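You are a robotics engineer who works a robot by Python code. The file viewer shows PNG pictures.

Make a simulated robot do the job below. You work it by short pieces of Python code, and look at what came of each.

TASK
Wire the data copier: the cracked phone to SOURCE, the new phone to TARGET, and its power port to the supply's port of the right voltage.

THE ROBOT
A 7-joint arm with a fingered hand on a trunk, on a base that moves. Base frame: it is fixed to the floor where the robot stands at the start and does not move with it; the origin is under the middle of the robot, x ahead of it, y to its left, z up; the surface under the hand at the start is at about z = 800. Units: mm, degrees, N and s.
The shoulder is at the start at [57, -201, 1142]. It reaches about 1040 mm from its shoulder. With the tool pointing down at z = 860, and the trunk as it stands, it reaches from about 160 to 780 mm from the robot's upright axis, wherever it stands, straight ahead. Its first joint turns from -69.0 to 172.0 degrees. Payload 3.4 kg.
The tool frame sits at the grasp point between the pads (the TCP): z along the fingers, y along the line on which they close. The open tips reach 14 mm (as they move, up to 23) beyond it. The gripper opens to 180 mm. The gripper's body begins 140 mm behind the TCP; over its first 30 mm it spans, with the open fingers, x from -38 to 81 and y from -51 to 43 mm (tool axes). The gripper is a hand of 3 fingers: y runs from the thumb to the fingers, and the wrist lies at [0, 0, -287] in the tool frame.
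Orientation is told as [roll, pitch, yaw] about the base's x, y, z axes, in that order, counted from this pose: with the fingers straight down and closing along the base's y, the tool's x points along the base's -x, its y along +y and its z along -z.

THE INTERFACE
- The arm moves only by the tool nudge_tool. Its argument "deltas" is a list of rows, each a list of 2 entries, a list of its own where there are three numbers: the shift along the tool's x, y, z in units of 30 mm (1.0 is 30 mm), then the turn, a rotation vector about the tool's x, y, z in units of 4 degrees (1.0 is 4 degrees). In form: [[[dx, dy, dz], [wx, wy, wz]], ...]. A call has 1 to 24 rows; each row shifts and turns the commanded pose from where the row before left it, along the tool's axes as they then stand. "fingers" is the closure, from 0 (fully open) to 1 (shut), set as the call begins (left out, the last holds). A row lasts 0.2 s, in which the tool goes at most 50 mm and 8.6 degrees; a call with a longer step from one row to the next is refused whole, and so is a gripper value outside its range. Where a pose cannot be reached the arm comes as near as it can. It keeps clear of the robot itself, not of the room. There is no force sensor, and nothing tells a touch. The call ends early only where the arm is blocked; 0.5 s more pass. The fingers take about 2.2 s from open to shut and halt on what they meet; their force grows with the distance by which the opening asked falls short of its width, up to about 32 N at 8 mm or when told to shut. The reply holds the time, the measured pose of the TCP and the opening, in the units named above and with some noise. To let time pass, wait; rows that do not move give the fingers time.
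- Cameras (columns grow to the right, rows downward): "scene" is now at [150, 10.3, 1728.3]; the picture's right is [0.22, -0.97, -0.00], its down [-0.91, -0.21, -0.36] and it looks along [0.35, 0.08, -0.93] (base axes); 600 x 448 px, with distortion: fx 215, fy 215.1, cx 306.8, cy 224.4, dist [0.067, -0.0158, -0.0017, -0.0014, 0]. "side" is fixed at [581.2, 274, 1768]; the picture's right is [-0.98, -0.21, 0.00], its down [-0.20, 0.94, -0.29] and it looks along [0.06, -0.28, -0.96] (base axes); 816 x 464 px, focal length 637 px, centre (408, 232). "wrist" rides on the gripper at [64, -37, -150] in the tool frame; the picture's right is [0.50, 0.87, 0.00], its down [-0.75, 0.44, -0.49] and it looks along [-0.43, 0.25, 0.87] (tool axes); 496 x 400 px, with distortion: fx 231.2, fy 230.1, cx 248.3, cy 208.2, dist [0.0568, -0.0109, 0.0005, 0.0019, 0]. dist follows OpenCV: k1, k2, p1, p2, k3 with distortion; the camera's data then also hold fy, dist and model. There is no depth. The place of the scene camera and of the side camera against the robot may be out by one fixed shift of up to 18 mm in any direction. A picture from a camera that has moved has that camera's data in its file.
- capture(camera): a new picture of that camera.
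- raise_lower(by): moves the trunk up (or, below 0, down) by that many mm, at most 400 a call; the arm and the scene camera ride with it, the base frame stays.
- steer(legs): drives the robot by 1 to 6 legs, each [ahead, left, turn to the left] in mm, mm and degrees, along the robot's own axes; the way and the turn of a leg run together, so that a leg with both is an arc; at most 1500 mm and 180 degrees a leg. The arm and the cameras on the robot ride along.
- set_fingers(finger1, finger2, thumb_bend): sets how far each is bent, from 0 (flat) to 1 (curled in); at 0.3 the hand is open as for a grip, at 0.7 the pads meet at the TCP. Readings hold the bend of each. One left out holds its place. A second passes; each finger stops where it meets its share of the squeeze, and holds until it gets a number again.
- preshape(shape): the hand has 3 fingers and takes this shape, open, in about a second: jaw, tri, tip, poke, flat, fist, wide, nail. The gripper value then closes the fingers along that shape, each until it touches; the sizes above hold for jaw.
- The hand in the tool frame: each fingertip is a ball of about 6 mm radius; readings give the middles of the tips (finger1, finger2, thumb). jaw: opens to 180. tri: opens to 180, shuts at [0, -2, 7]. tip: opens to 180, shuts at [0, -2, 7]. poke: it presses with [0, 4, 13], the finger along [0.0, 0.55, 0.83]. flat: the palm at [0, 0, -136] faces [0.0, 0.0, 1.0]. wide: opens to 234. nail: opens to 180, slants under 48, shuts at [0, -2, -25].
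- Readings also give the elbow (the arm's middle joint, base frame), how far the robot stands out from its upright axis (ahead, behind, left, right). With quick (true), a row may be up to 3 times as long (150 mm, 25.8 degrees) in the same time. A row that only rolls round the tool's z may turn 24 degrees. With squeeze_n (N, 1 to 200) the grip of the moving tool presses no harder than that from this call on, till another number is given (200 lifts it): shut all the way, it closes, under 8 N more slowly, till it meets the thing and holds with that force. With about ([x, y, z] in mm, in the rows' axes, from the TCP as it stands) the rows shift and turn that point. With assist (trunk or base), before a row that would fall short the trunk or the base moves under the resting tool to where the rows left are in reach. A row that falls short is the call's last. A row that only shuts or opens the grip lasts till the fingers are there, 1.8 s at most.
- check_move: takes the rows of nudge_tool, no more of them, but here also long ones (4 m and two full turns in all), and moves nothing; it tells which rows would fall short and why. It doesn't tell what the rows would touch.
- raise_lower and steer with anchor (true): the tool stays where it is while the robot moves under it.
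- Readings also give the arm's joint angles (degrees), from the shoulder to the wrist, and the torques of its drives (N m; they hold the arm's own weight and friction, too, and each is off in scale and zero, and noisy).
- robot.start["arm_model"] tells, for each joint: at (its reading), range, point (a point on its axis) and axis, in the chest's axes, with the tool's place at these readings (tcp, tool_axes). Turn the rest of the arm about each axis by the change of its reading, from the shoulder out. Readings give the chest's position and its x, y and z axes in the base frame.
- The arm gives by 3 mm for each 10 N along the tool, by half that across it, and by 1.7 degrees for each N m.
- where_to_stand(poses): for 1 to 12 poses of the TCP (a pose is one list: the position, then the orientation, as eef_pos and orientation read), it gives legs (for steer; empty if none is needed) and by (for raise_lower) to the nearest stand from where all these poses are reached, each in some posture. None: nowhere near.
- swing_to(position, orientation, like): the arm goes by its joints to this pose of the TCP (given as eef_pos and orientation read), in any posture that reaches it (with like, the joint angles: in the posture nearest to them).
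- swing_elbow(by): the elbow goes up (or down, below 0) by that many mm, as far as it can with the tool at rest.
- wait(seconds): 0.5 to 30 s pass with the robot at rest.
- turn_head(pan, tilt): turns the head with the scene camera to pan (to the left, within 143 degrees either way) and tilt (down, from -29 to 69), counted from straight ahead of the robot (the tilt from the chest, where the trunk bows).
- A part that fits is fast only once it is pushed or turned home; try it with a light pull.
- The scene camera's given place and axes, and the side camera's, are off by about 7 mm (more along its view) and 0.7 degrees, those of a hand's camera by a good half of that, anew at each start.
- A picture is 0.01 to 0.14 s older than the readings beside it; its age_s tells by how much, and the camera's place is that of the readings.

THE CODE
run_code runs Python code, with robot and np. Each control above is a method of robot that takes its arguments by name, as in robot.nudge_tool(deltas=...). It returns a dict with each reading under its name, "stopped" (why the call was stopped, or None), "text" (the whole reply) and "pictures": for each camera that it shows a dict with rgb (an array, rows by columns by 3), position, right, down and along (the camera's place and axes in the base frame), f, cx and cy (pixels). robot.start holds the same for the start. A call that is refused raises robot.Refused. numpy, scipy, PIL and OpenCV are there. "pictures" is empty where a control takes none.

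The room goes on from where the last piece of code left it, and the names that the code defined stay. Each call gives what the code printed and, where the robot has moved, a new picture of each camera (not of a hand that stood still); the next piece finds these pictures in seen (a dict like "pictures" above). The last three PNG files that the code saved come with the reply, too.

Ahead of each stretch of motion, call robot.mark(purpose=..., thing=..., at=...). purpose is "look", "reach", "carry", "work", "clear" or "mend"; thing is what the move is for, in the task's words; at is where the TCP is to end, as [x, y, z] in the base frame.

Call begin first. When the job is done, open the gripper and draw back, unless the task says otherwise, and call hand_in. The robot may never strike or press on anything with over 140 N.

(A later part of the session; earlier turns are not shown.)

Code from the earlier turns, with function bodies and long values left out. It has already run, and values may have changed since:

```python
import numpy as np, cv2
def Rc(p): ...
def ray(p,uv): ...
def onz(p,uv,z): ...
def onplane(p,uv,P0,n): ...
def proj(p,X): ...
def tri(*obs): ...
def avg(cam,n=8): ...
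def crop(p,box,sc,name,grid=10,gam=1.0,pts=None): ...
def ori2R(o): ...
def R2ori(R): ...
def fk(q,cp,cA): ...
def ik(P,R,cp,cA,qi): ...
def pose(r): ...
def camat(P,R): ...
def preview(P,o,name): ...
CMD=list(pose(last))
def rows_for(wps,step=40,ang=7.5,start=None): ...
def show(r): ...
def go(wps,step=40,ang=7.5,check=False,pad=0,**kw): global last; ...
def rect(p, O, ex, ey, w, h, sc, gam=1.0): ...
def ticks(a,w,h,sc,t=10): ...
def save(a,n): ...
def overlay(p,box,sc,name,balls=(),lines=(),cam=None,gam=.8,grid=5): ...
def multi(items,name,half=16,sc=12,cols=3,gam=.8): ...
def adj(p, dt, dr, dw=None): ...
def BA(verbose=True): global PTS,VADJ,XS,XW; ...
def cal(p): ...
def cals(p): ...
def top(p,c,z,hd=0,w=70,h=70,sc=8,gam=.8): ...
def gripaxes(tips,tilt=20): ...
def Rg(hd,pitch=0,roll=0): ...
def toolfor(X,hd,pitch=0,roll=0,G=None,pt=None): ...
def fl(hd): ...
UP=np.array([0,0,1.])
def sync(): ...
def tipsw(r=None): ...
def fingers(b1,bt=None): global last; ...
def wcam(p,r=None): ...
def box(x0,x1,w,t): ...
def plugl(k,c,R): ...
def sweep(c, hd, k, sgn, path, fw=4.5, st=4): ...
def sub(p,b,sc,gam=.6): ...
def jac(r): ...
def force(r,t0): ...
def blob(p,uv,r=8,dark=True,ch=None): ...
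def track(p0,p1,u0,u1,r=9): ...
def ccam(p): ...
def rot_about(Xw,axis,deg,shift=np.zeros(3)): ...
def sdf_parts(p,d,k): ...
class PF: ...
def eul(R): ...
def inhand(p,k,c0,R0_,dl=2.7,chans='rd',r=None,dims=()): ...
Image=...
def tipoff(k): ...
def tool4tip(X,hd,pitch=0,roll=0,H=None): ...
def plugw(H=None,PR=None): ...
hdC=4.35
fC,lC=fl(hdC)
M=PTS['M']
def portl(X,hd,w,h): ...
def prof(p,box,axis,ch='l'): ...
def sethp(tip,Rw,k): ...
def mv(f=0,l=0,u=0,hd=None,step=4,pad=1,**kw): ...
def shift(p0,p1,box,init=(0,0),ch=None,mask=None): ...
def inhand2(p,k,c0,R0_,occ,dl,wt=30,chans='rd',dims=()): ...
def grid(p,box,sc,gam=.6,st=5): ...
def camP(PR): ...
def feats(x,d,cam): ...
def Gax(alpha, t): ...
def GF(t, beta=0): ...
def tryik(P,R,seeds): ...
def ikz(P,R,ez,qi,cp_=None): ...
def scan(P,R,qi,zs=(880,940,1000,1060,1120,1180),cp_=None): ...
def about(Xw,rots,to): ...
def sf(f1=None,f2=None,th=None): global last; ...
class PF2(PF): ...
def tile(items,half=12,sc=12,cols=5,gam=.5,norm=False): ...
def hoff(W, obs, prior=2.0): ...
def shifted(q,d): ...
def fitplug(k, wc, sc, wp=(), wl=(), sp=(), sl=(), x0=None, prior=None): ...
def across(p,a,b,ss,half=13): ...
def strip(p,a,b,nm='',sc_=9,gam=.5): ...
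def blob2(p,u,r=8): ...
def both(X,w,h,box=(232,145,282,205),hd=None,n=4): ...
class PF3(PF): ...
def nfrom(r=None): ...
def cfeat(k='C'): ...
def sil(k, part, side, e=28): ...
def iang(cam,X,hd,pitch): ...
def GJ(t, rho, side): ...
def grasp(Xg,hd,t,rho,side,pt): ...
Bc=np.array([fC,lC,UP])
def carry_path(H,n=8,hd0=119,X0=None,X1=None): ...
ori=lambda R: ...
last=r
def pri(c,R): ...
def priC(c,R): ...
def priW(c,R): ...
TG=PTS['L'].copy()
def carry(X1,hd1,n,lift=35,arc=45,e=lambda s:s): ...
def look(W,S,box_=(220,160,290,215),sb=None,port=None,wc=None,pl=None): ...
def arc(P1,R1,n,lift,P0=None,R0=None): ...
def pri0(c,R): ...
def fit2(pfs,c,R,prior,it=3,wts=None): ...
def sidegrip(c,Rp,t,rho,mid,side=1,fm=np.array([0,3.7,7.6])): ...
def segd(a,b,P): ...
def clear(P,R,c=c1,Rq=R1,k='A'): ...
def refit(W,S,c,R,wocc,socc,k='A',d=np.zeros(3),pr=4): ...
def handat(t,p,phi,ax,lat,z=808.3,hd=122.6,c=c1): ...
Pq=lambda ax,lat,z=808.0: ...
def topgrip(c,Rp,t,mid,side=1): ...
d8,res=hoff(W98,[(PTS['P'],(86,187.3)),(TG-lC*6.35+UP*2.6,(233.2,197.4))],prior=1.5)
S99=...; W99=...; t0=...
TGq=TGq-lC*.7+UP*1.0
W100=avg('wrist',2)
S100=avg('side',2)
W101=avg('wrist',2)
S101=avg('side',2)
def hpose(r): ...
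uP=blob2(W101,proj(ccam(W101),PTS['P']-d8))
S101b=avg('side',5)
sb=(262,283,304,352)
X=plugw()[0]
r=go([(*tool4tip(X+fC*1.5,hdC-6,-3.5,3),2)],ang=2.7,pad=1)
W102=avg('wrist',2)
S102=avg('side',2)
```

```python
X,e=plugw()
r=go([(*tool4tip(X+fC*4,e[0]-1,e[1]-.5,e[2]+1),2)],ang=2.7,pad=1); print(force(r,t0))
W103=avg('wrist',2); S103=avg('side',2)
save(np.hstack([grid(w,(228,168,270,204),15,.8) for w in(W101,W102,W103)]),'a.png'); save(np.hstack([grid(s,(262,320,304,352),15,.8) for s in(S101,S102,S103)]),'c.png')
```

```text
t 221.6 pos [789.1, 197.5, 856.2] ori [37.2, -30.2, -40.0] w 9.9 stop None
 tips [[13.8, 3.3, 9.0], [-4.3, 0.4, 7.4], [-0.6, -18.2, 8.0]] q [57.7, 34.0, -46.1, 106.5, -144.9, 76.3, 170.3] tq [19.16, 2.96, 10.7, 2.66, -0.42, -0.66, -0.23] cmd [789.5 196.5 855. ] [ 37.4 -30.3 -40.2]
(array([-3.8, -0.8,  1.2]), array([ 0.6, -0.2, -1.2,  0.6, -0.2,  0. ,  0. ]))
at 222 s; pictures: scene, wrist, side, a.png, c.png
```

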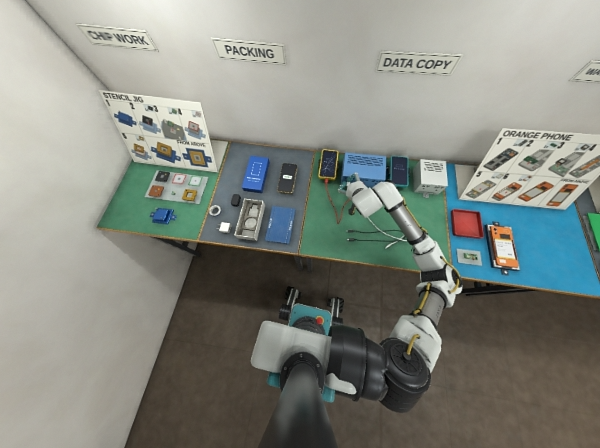

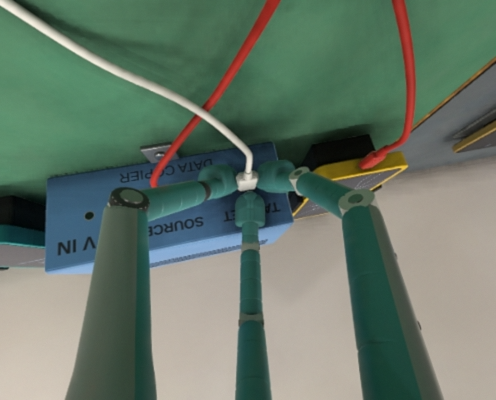

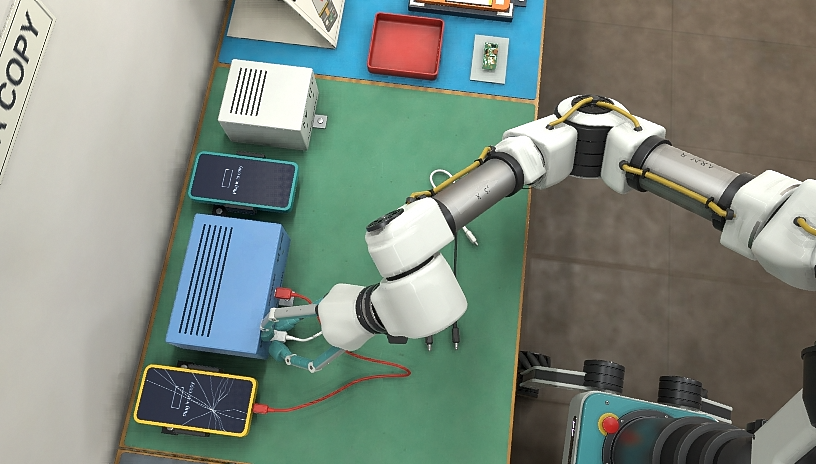

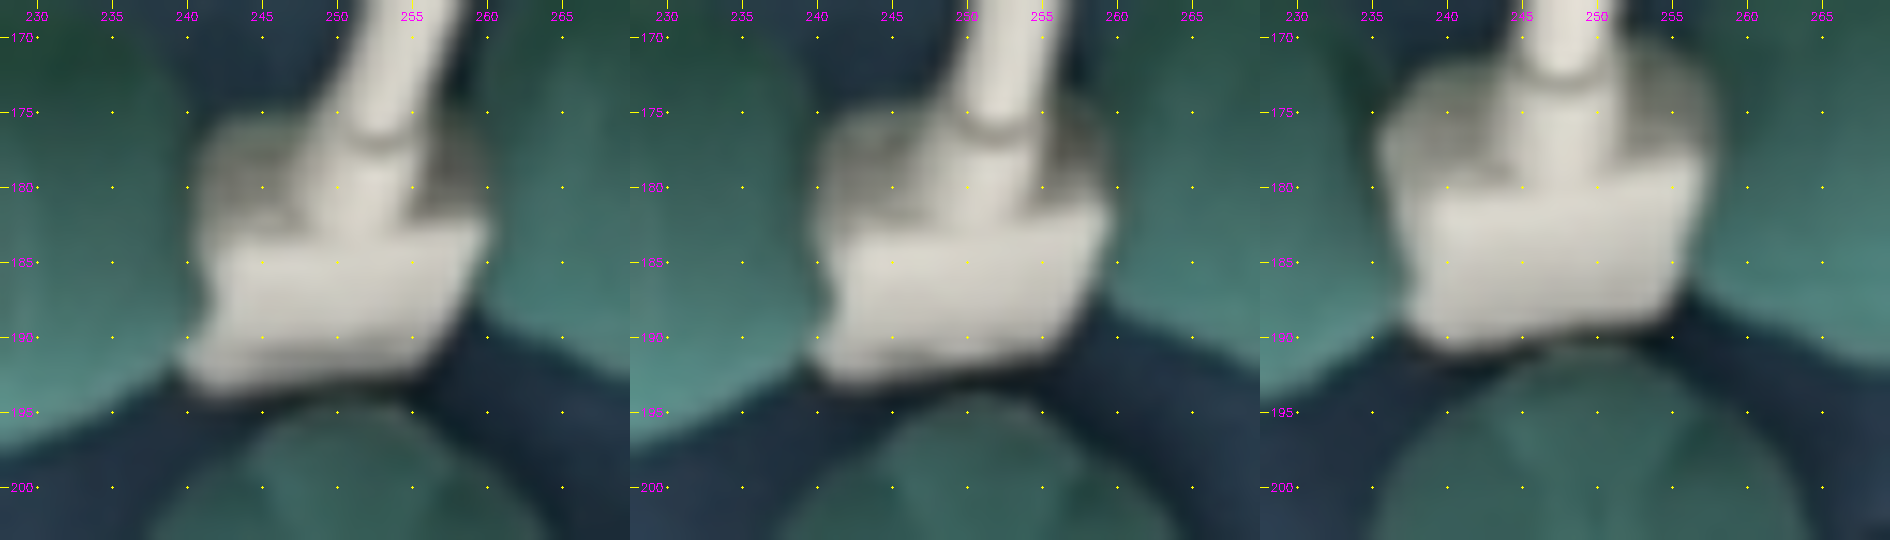

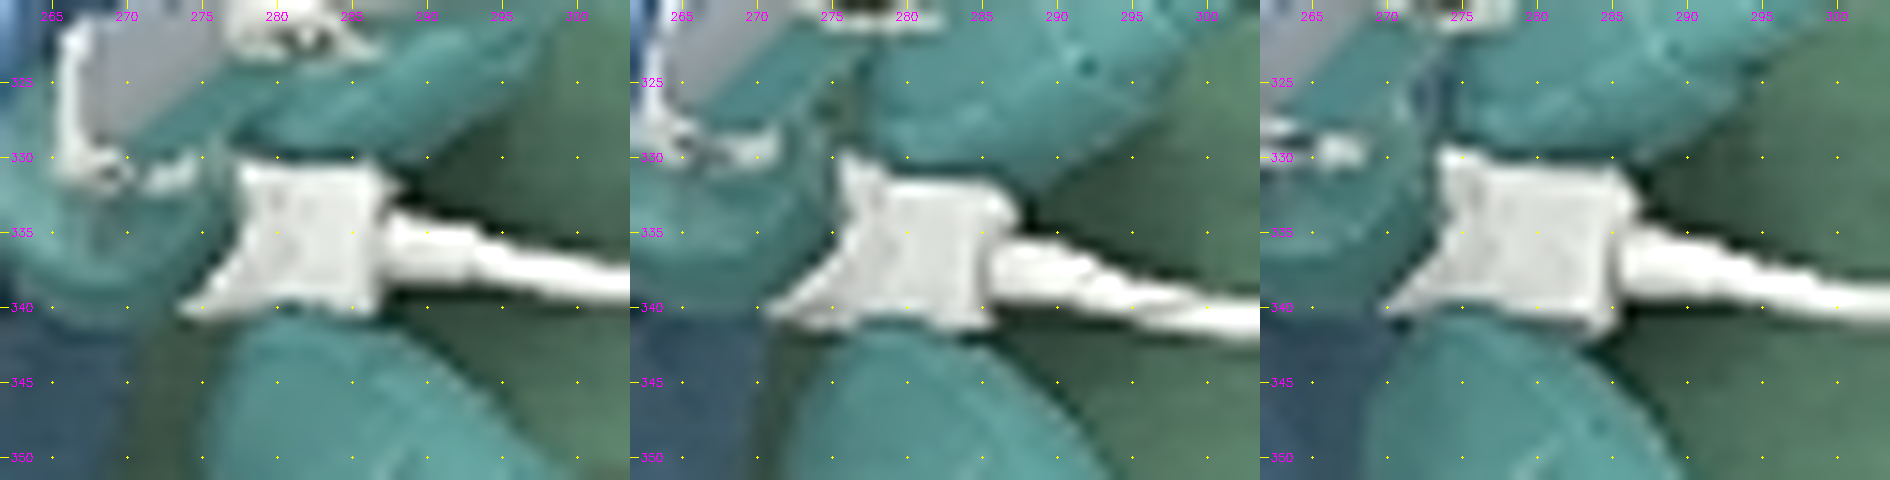

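```python
tp=np.array(last['fingertips']); Pr,Rr=pose(last)
uP=blob2(W103,proj(ccam(W103),PTS['P']-d8)); d9,res=hoff(W103,[(PTS['P'],uP)],prior=1.5); print(uP,d9)
print((Pr+tp@Rr.T-TG)@Bc.T,(CMD[0]+d9+tp@CMD[1].T-TG)@Bc.T)
def tipsfor(b1,b2,bt):
    s=lambda b:(0.7-b)/0.4
    return np.array([[6+77*s(b1),3+45*s(b1),7.5],[-6-77*s(b2),3+45*s(b2),7.5],[0,-6-90*s(bt),7.3]])
for bs in [(.64,.70,.63),(.68,.70,.68),(.69,.70,.69)]: print(bs,((CMD[0]+d9+tipsfor(*bs)@CMD[1].T-TG)@Bc.T).round(1))
print(CMD[1].T@Bc.T)
x103=fitplug('A',shifted(ccam(W103),d9),cals(S103),wp=[((-20.75,0,0),(247.7,170.3))],
 wl=[((-10.75,-4,4),(-10.75,4,4),(240,180.6)),((-10.75,-4,4),(-10.75,4,4),(255,178.4)),((10.75,-4,4),(10.75,4,4),(241,191.2)),((10.75,-4,4),(10.75,4,4),(253,189.3)),
     ((0,7.5,2.8),(10,7.5,2.8),(257,180)),((0,7.5,2.8),(10,7.5,2.8),(255,187)),((-10.75,-4,-4),(-10.75,4,-4),(241,171.6))],
 sp=[((-16,0,0),(289,337.3))],sl=[((-10.75,-7,4),(-10.75,0,4),(285,335)),((-10.75,-7,4),(-10.75,0,4),(284.4,339.5))],x0=np.r_[TG+fC*3,hdC,0,0],prior=lambda x:np.r_[x[4]/20])
print(Bc@(x103[:3]-TG))
```

```text
[ 88.84 215.22] [ 0.3   0.63 -0.06]
[[-15.41  13.58   3.52]
 [ -6.34   0.14  12.21]
 [-14.51 -12.08   0.22]] [[-14.68  13.19   2.25]
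 [ -5.66  -0.27  10.96]
 [-13.81 -12.48  -1.06]]
(0.64, 0.7, 0.63) [[-15.9  20.3   4.8]
 [ -3.7   0.7  13.1]
 [-15.9 -15.   -2.7]]
(0.68, 0.7, 0.68) [[-12.7  12.1   6.3]
 [ -3.7   0.7  13.1]
 [-12.1  -6.2   3.1]]
(0.69, 0.7, 0.69) [[-11.9  10.1   6.7]
 [ -3.7   0.7  13.1]
 [-11.3  -4.4   4.3]]
[[-0.62  0.61 -0.5 ]
 [ 0.34  0.78  0.52]
 [ 0.71  0.15 -0.69]]
tip [806.61 196.03 842.92] hd,pitch,roll [ 1.83 -0.79 -0.46] sd [0.41 0.49 0.36 0.98 0.73 1.7 ] res [-0.2 -2.  -2.4 -1.4 -0.1  0.4 -0.1  0.2  2.3  0.  -0.5  0.3 -0.7 -0. ]
[ 2.96 -1.5   1.66]
at 222 s; pictures: none, as the robot has not moved
```

```python
robot.mark(purpose="mend",thing="white cable, USB-A plug: push it home from behind",at=[float(v) for v in CMD[0]-fC*17-lC*3-UP*3.4])
sf(.645,None,.60)
r=go([(CMD[0]-fC*6+UP*1.2,CMD[1],6),(CMD[0]-fC*24.5+UP*1.2-lC*1,CMD[1],10)],squeeze_n=8); 
W104=avg('wrist',2); S104=avg('side',2); t0=np.array(r['joint torques'])
save(np.hstack([grid(w,(215,160,275,210),15,.8) for w in(W103,W104)]),'a.png'); save(np.hstack([grid(s,(262,315,314,357),15,.8) for s in(S103,S104)]),'c.png')
```

```text
bend [0.65, 0.7, 0.6] tips [[18.1, 5.2, 9.2], [-4.4, 3.0, 6.5], [0.2, -29.1, 8.3]] pos [788.0, 196.8, 854.3] [37.2, -30.2, -40.0] None
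t 224.0 pos [765.3, 194.6, 855.7] ori [37.3, -30.3, -40.1] w 27.0 stop None
 tips [[17.3, 9.1, 8.4], [-9.9, 7.2, 8.9], [0.0, -28.5, 7.3]] q [52.6, 33.5, -41.1, 111.7, -147.1, 80.0, 169.2] tq [17.5, 3.26, 10.06, 4.55, 0.29, -0.33, -0.2] cmd [765.1 193.7 856.2] [ 37.4 -30.3 -40.2]
at 224 s; pictures: scene, wrist, side, a.png, c.png
```

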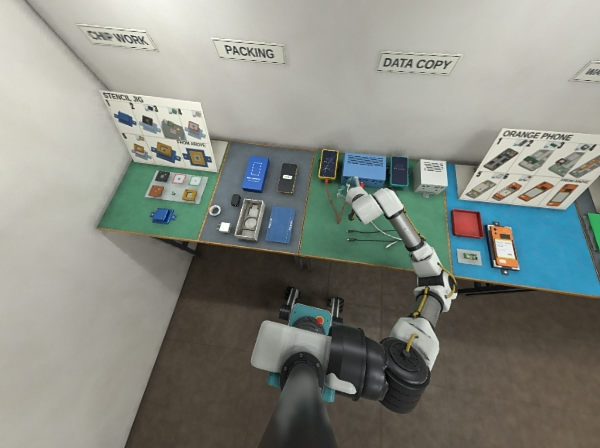

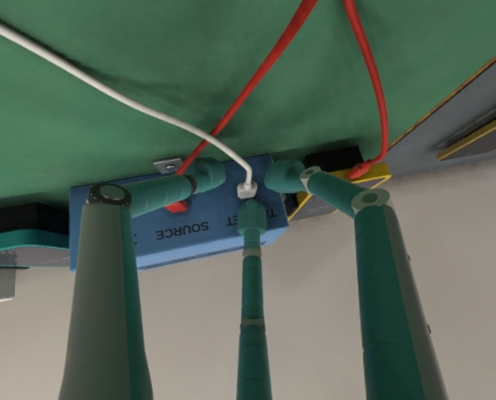

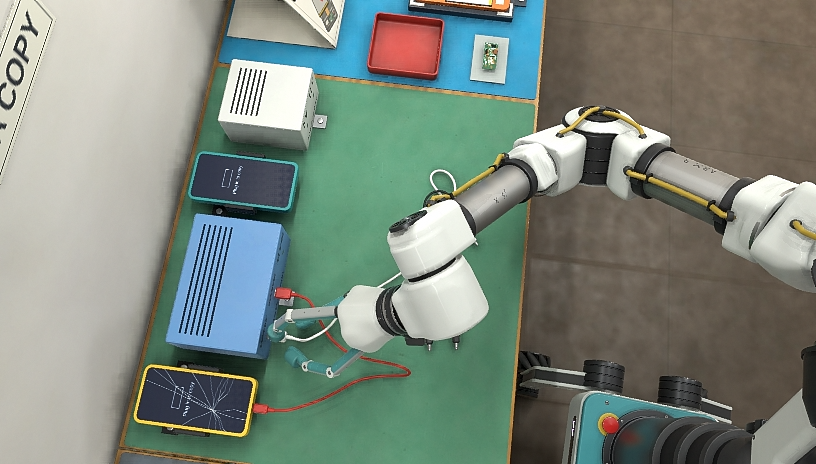

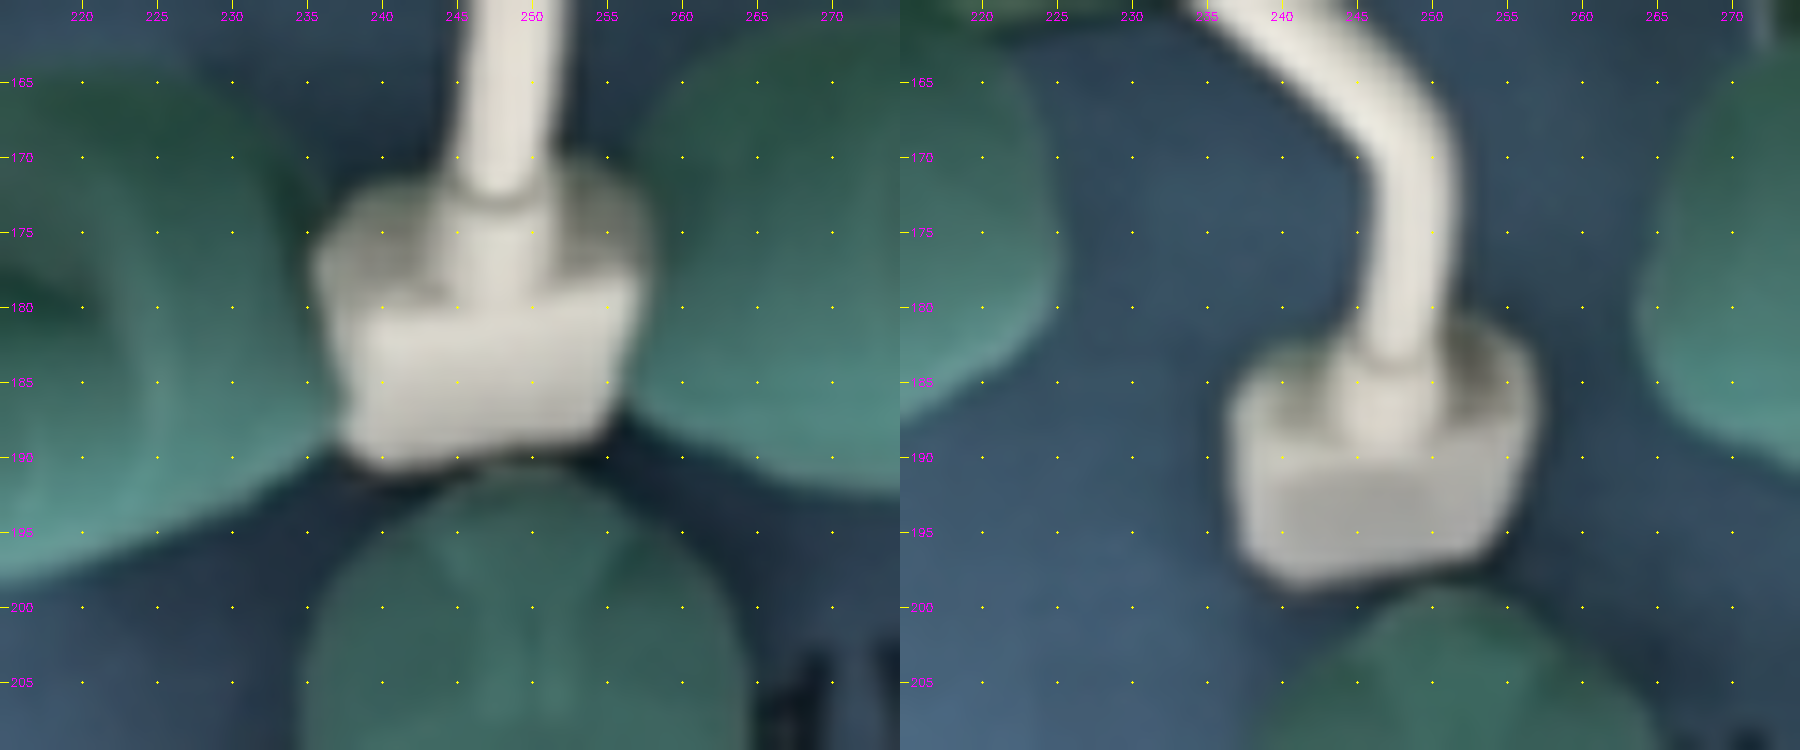

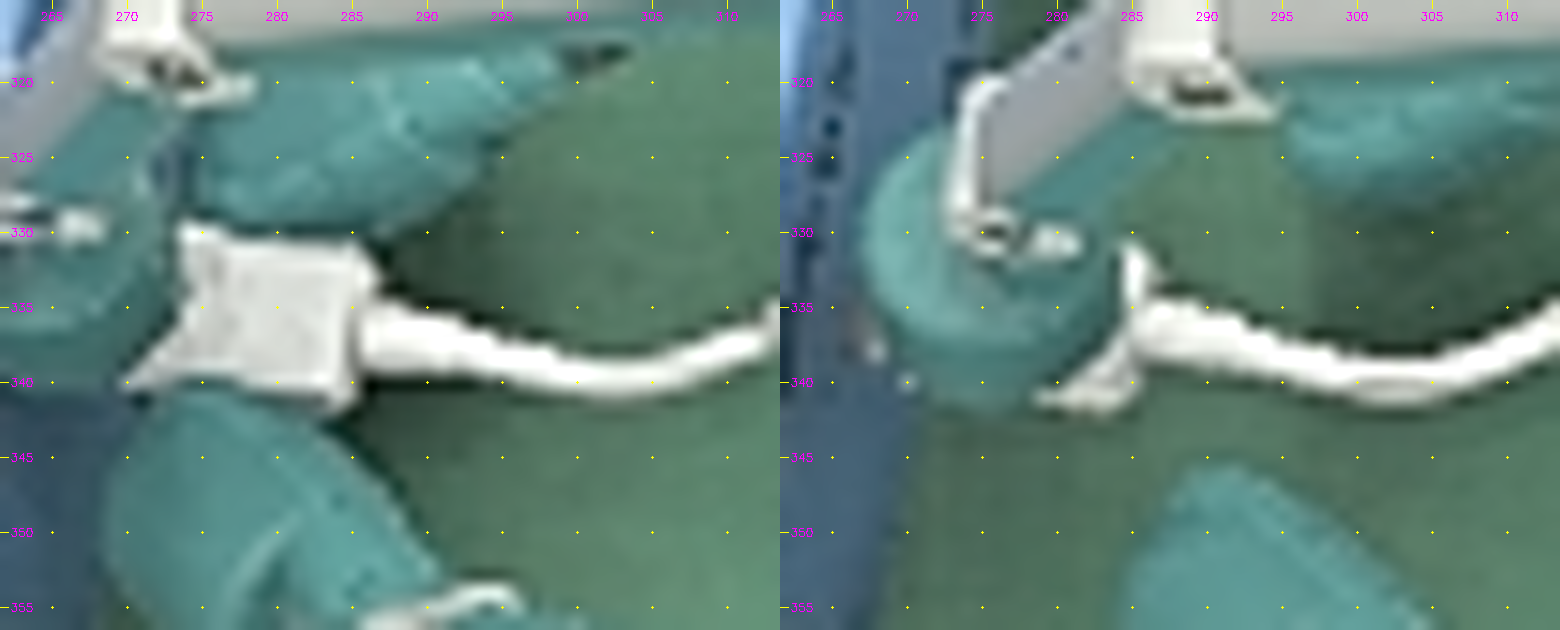

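```python
uP=blob2(W104,proj(ccam(W104),PTS['P']-d8)) ; print(uP,proj(ccam(W104),PTS['P']-d8))
q=shifted(ccam(W104),d9)
Xr,e=tri((q,(246.7,185.6)),(cals(S104),(285.3,336.4))); Xe,e2=tri((q,(247.5,181.5)),(cals(S104),(292,337.2))); print(Bc@(Xr-TG),e,Bc@(Xe-TG),e2)
tf=tipsfor(.69,.655,.69); mid=(tf[0]+tf[2])/2
want=Xr-fC*8.0; Pn=want-d9-CMD[1]@mid; print(Bc@(Pn-CMD[0]))
print(((Pn+d9+np.array(last['fingertips'])@CMD[1].T-Xr)@Bc.T).round(1),((Pn+d9+tf@CMD[1].T-Xr)@Bc.T).round(1))
```

```text
[121.81 218.82] [108.13 219.78]
[-27.73  -0.29   1.88] [0.2126940586990889, 0.21269405869911057] [-37.63  -0.13   2.41] [0.02497829731841076, 0.024978297318400098]
[ 0.36 -2.09 -4.83]
[[-11.7  16.9  -1.6]
 [  4.7  -0.9  10.8]
 [-14.6 -23.1 -11.8]] [[-8.3  7.2  1.2]
 [ 7.  -3.3 14.6]
 [-7.7 -7.2 -1.2]]
at 224 s; pictures: none, as the robot has not moved
```

```python
r=go([(Pn+UP*.6,CMD[1],5)],squeeze_n=9)
sf(.695,.65,.69)
W105=avg('wrist',2); S105=avg('side',2); print(force(last,t0))
print(((CMD[0]+d9+np.array(last['fingertips'])@CMD[1].T-Xr)@Bc.T).round(1))
save(np.hstack([grid(w,(215,160,275,210),15,.8) for w in(W104,W105)]),'a.png'); save(np.hstack([grid(s,(262,315,314,357),15,.8) for s in(S104,S105)]),'c.png')
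```

```text
t 224.6 pos [766.2, 193.5, 853.0] ori [37.3, -30.1, -40.0] w 27.5 stop None
 tips [[17.0, 9.8, 7.9], [-9.9, 7.2, 8.9], [0.0, -28.5, 7.3]] q [52.3, 33.7, -41.1, 111.5, -147.1, 79.4, 168.9] tq [17.46, 3.31, 9.94, 4.01, 0.34, -0.45, -0.3] cmd [765.7 191.6 852. ] [ 37.4 -30.3 -40.2]
bend [0.69, 0.65, 0.69] tips [[7.3, 5.5, 7.4], [-15.4, 9.0, 6.5], [-0.4, -10.5, 7.4]] pos [765.4, 192.1, 852.2] [37.3, -30.3, -40.2] None
(array([-0.7, -0.8,  0.5]), array([ 0.6,  0.1, -0.1, -0.1,  0. , -0. , -0.1]))
[[-7.5  7.9  2.9]
 [ 7.  -3.2 16.8]
 [-8.2 -9.2 -1.6]]
at 226 s; pictures: scene, wrist, side, a.png, c.png
```

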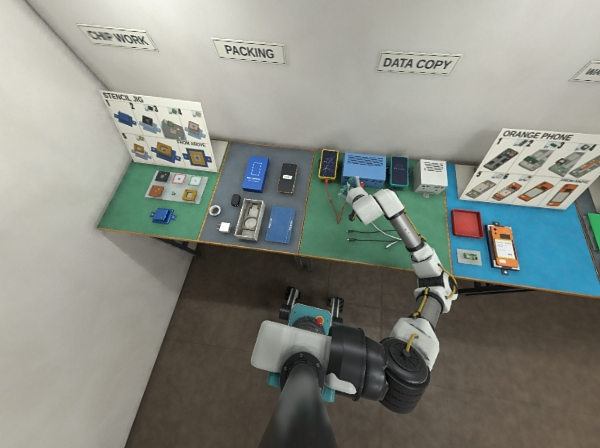

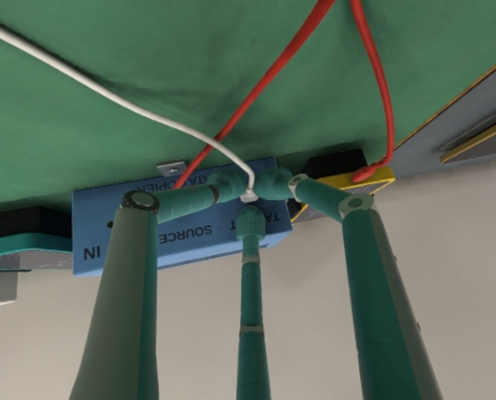

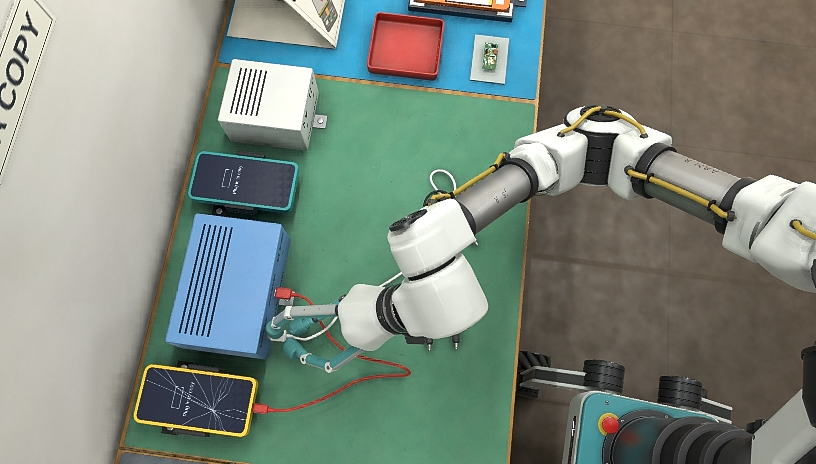

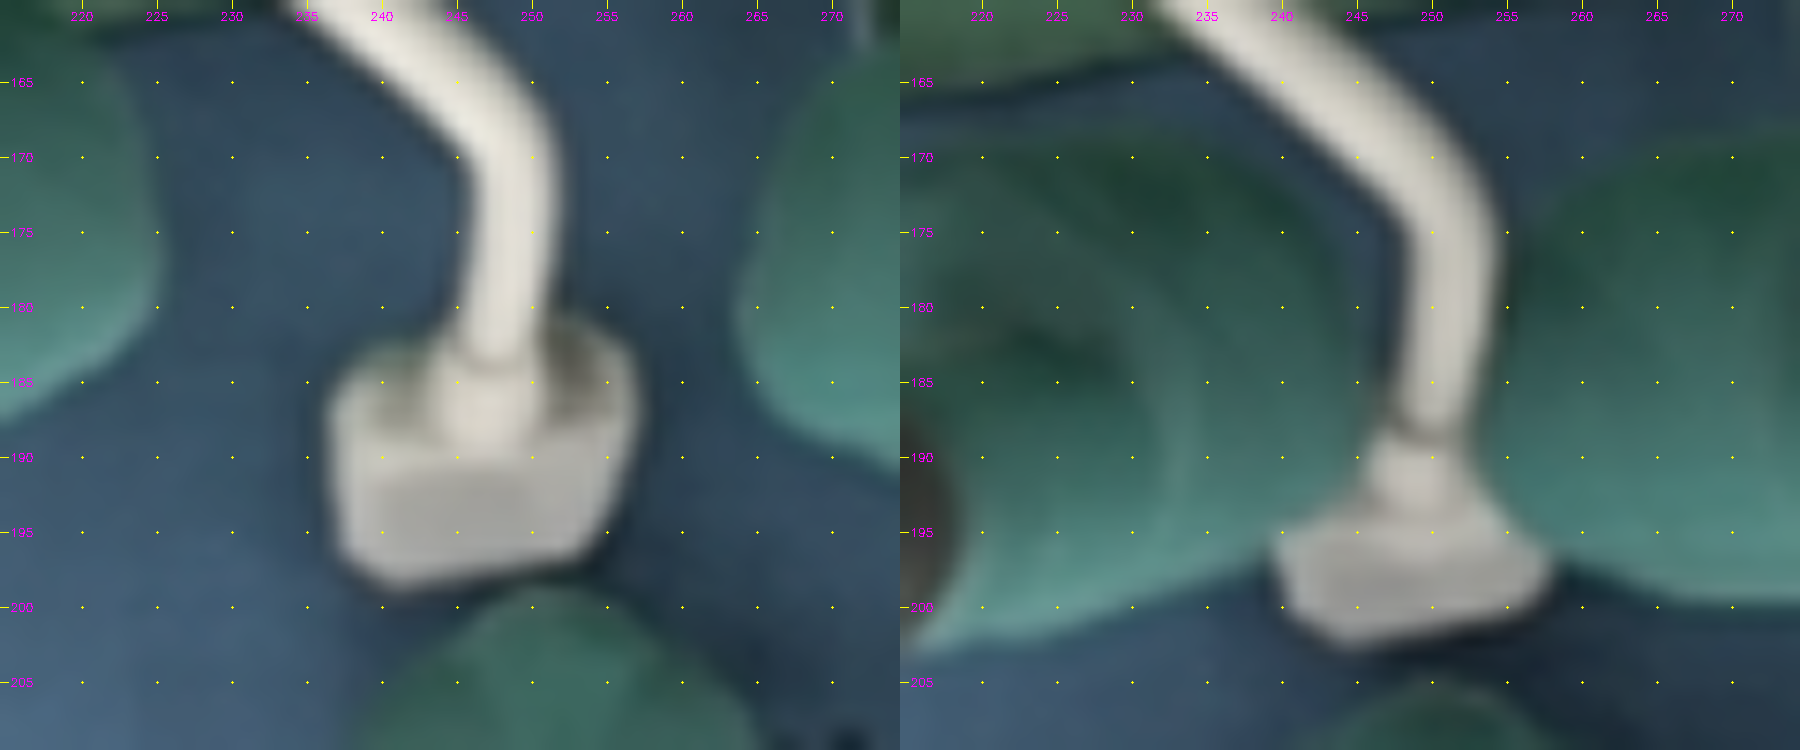

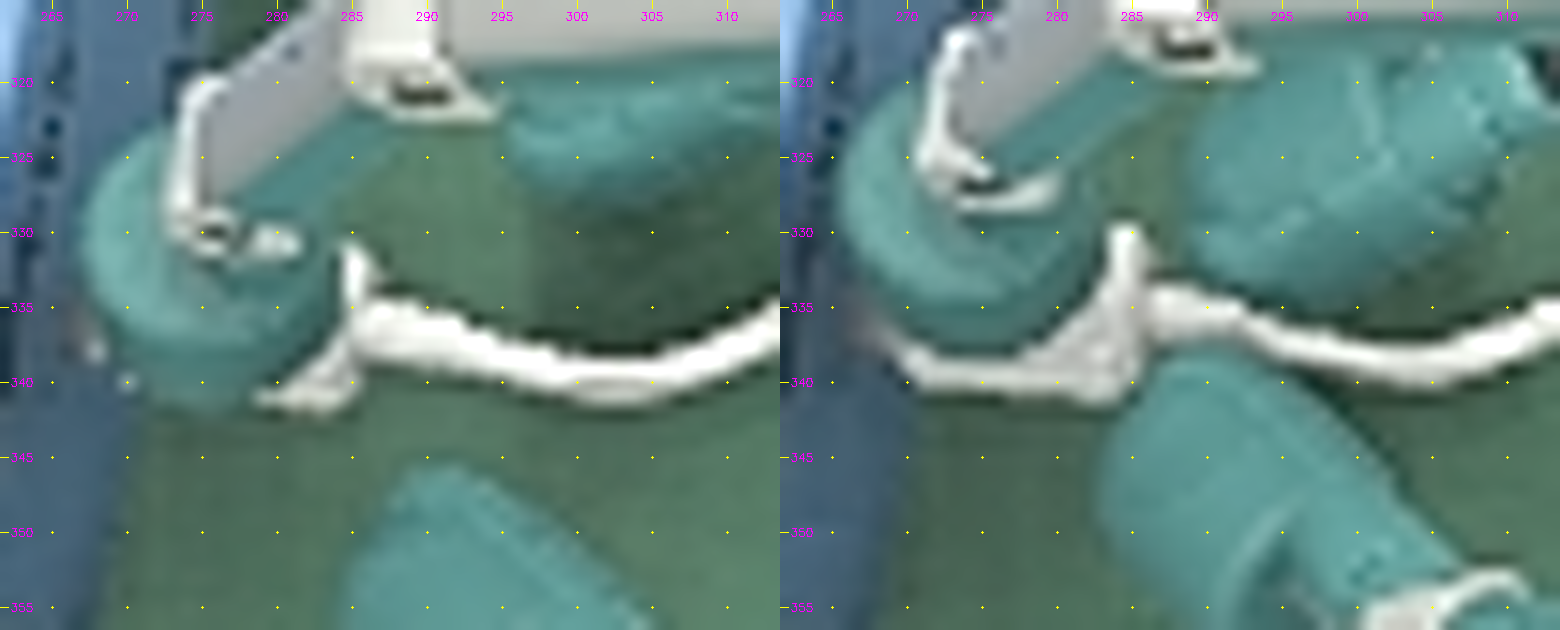

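```python
robot.mark(purpose="work",thing="white cable, plug into TARGET",at=[float(v) for v in CMD[0]+fC*12+lC*1.7])
r=go([(CMD[0]+lC*1.8+fC*1.5,CMD[1],3),(CMD[0]+lC*2.0+fC*9.5,CMD[1],2)],pad=1); print(force(r,t0))
W106=avg('wrist',2); S106=avg('side',2)
save(np.hstack([grid(w,(215,160,275,210),15,.8) for w in(W105,W106)]),'a.png'); save(np.hstack([grid(s,(262,315,314,357),15,.8) for s in(S105,S106)]),'c.png')
```

```text
t 228.2 pos [769.8, 194.3, 851.5] ori [36.9, -29.9, -39.8] w 1.2 stop None
 tips [[8.3, 4.4, 8.0], [-15.4, 9.0, 6.5], [0.0, -9.2, 8.5]] q [52.8, 32.9, -41.1, 110.0, -146.9, 79.5, 168.3] tq [21.43, 1.69, 11.94, 2.0, -1.6, -2.29, -0.28] cmd [775.  194.3 852. ] [ 37.4 -30.3 -40.2]
(array([-13.3,  -3.8,   1.7]), array([ 1.2, -0.7,  0.1, -0.3,  0. ,  0. , -0.1]))
at 228 s; pictures: scene, wrist, side, a.png, c.png
```

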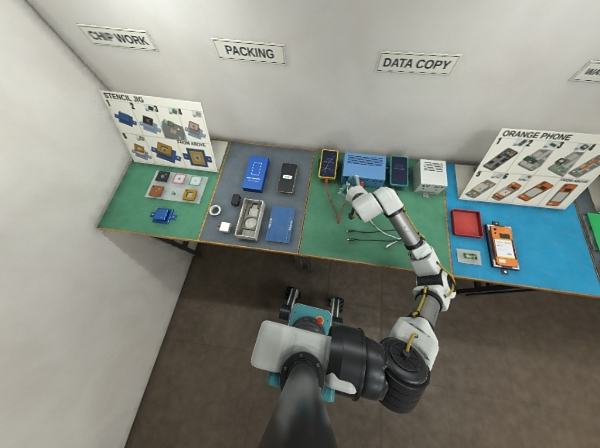

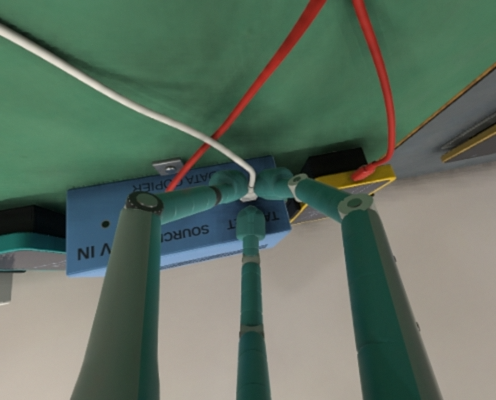

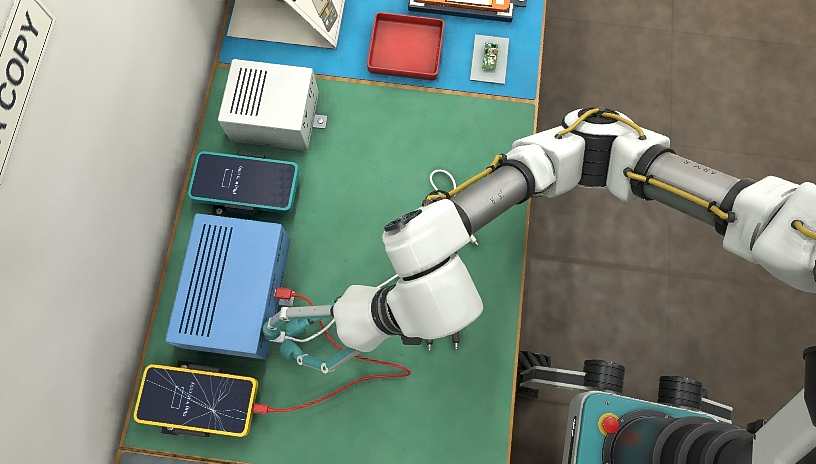

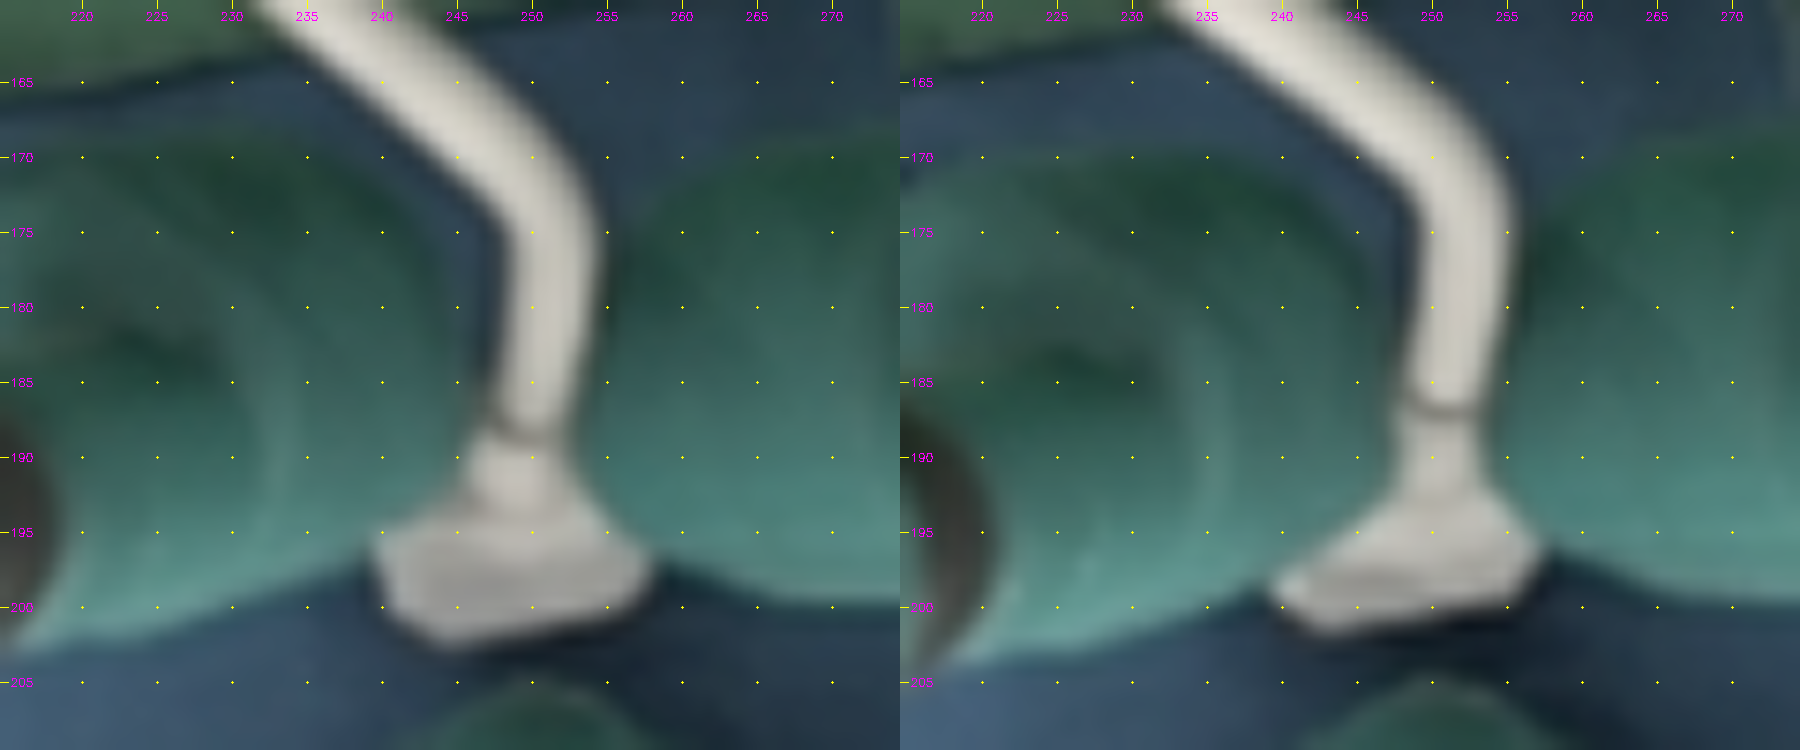

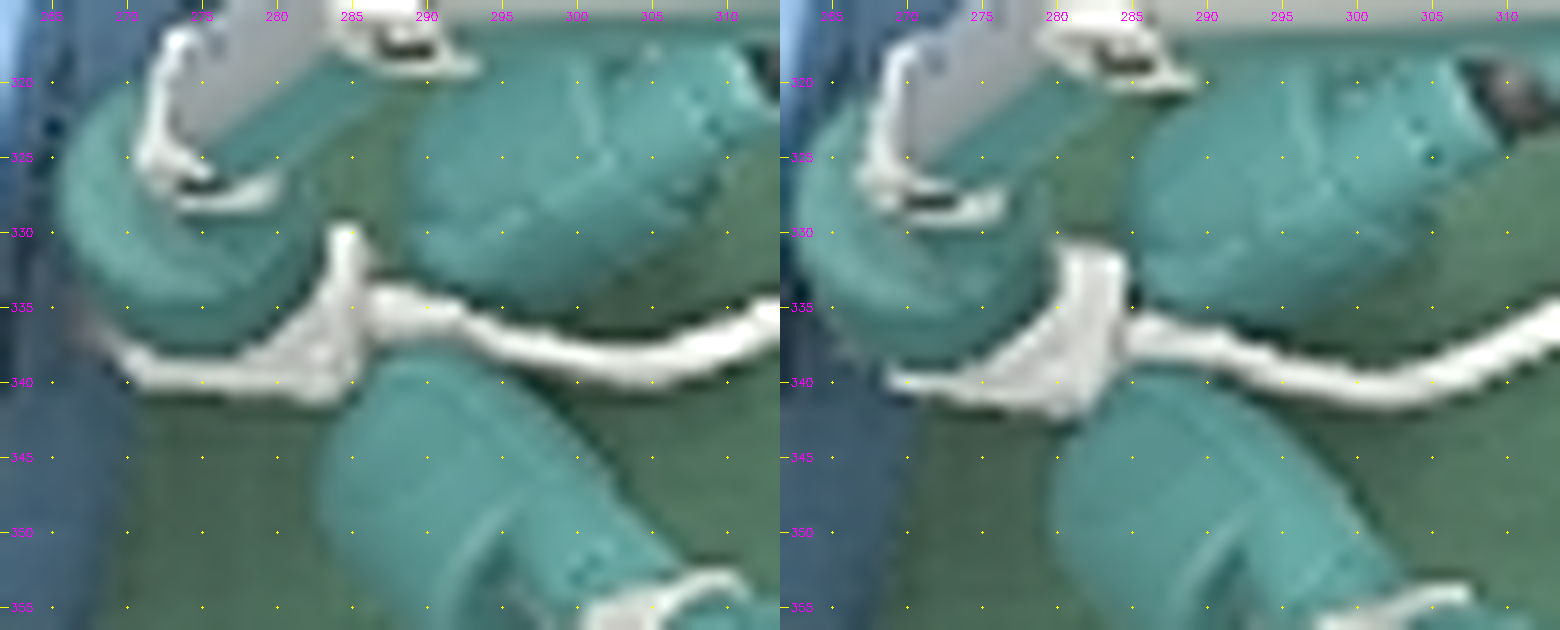

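```python
r=go([(CMD[0]-lC*.7+fC*5.5,CMD[1],2)],pad=1); print(force(r,t0))
W107=avg('wrist',2); S107=avg('side',3)
sb=(255,315,307,357); overlay(S107,sb,15,'c.png',[],plugl('A',TG-fC*11.8,Rg(hdC,0,0)),cam=cals(S107))
save(np.hstack([grid(S106,sb,15,.8),grid(S107,sb,15,.8)]),'b.png'); save(np.hstack([grid(w,(215,160,275,210),15,.8) for w in(W106,W107)]),'a.png')
```

```text
t 229.2 pos [772.3, 192.8, 852.0] ori [36.7, -29.8, -39.6] w 1.2 stop None
 tips [[8.3, 4.4, 8.0], [-15.4, 9.0, 6.5], [0.3, -8.0, 7.7]] q [53.1, 32.7, -41.1, 109.1, -146.6, 79.3, 167.7] tq [22.72, 1.26, 13.0, 1.82, -1.99, -2.93, -0.29] cmd [780.5 194.  852. ] [ 37.4 -30.3 -40.2]
(array([-16. ,  -4.7,   0.9]), array([ 1.2, -0.8,  0.4, -0.4,  0.1,  0. , -0.1]))
at 229 s; pictures: scene, wrist, side, c.png, b.png, a.png
```

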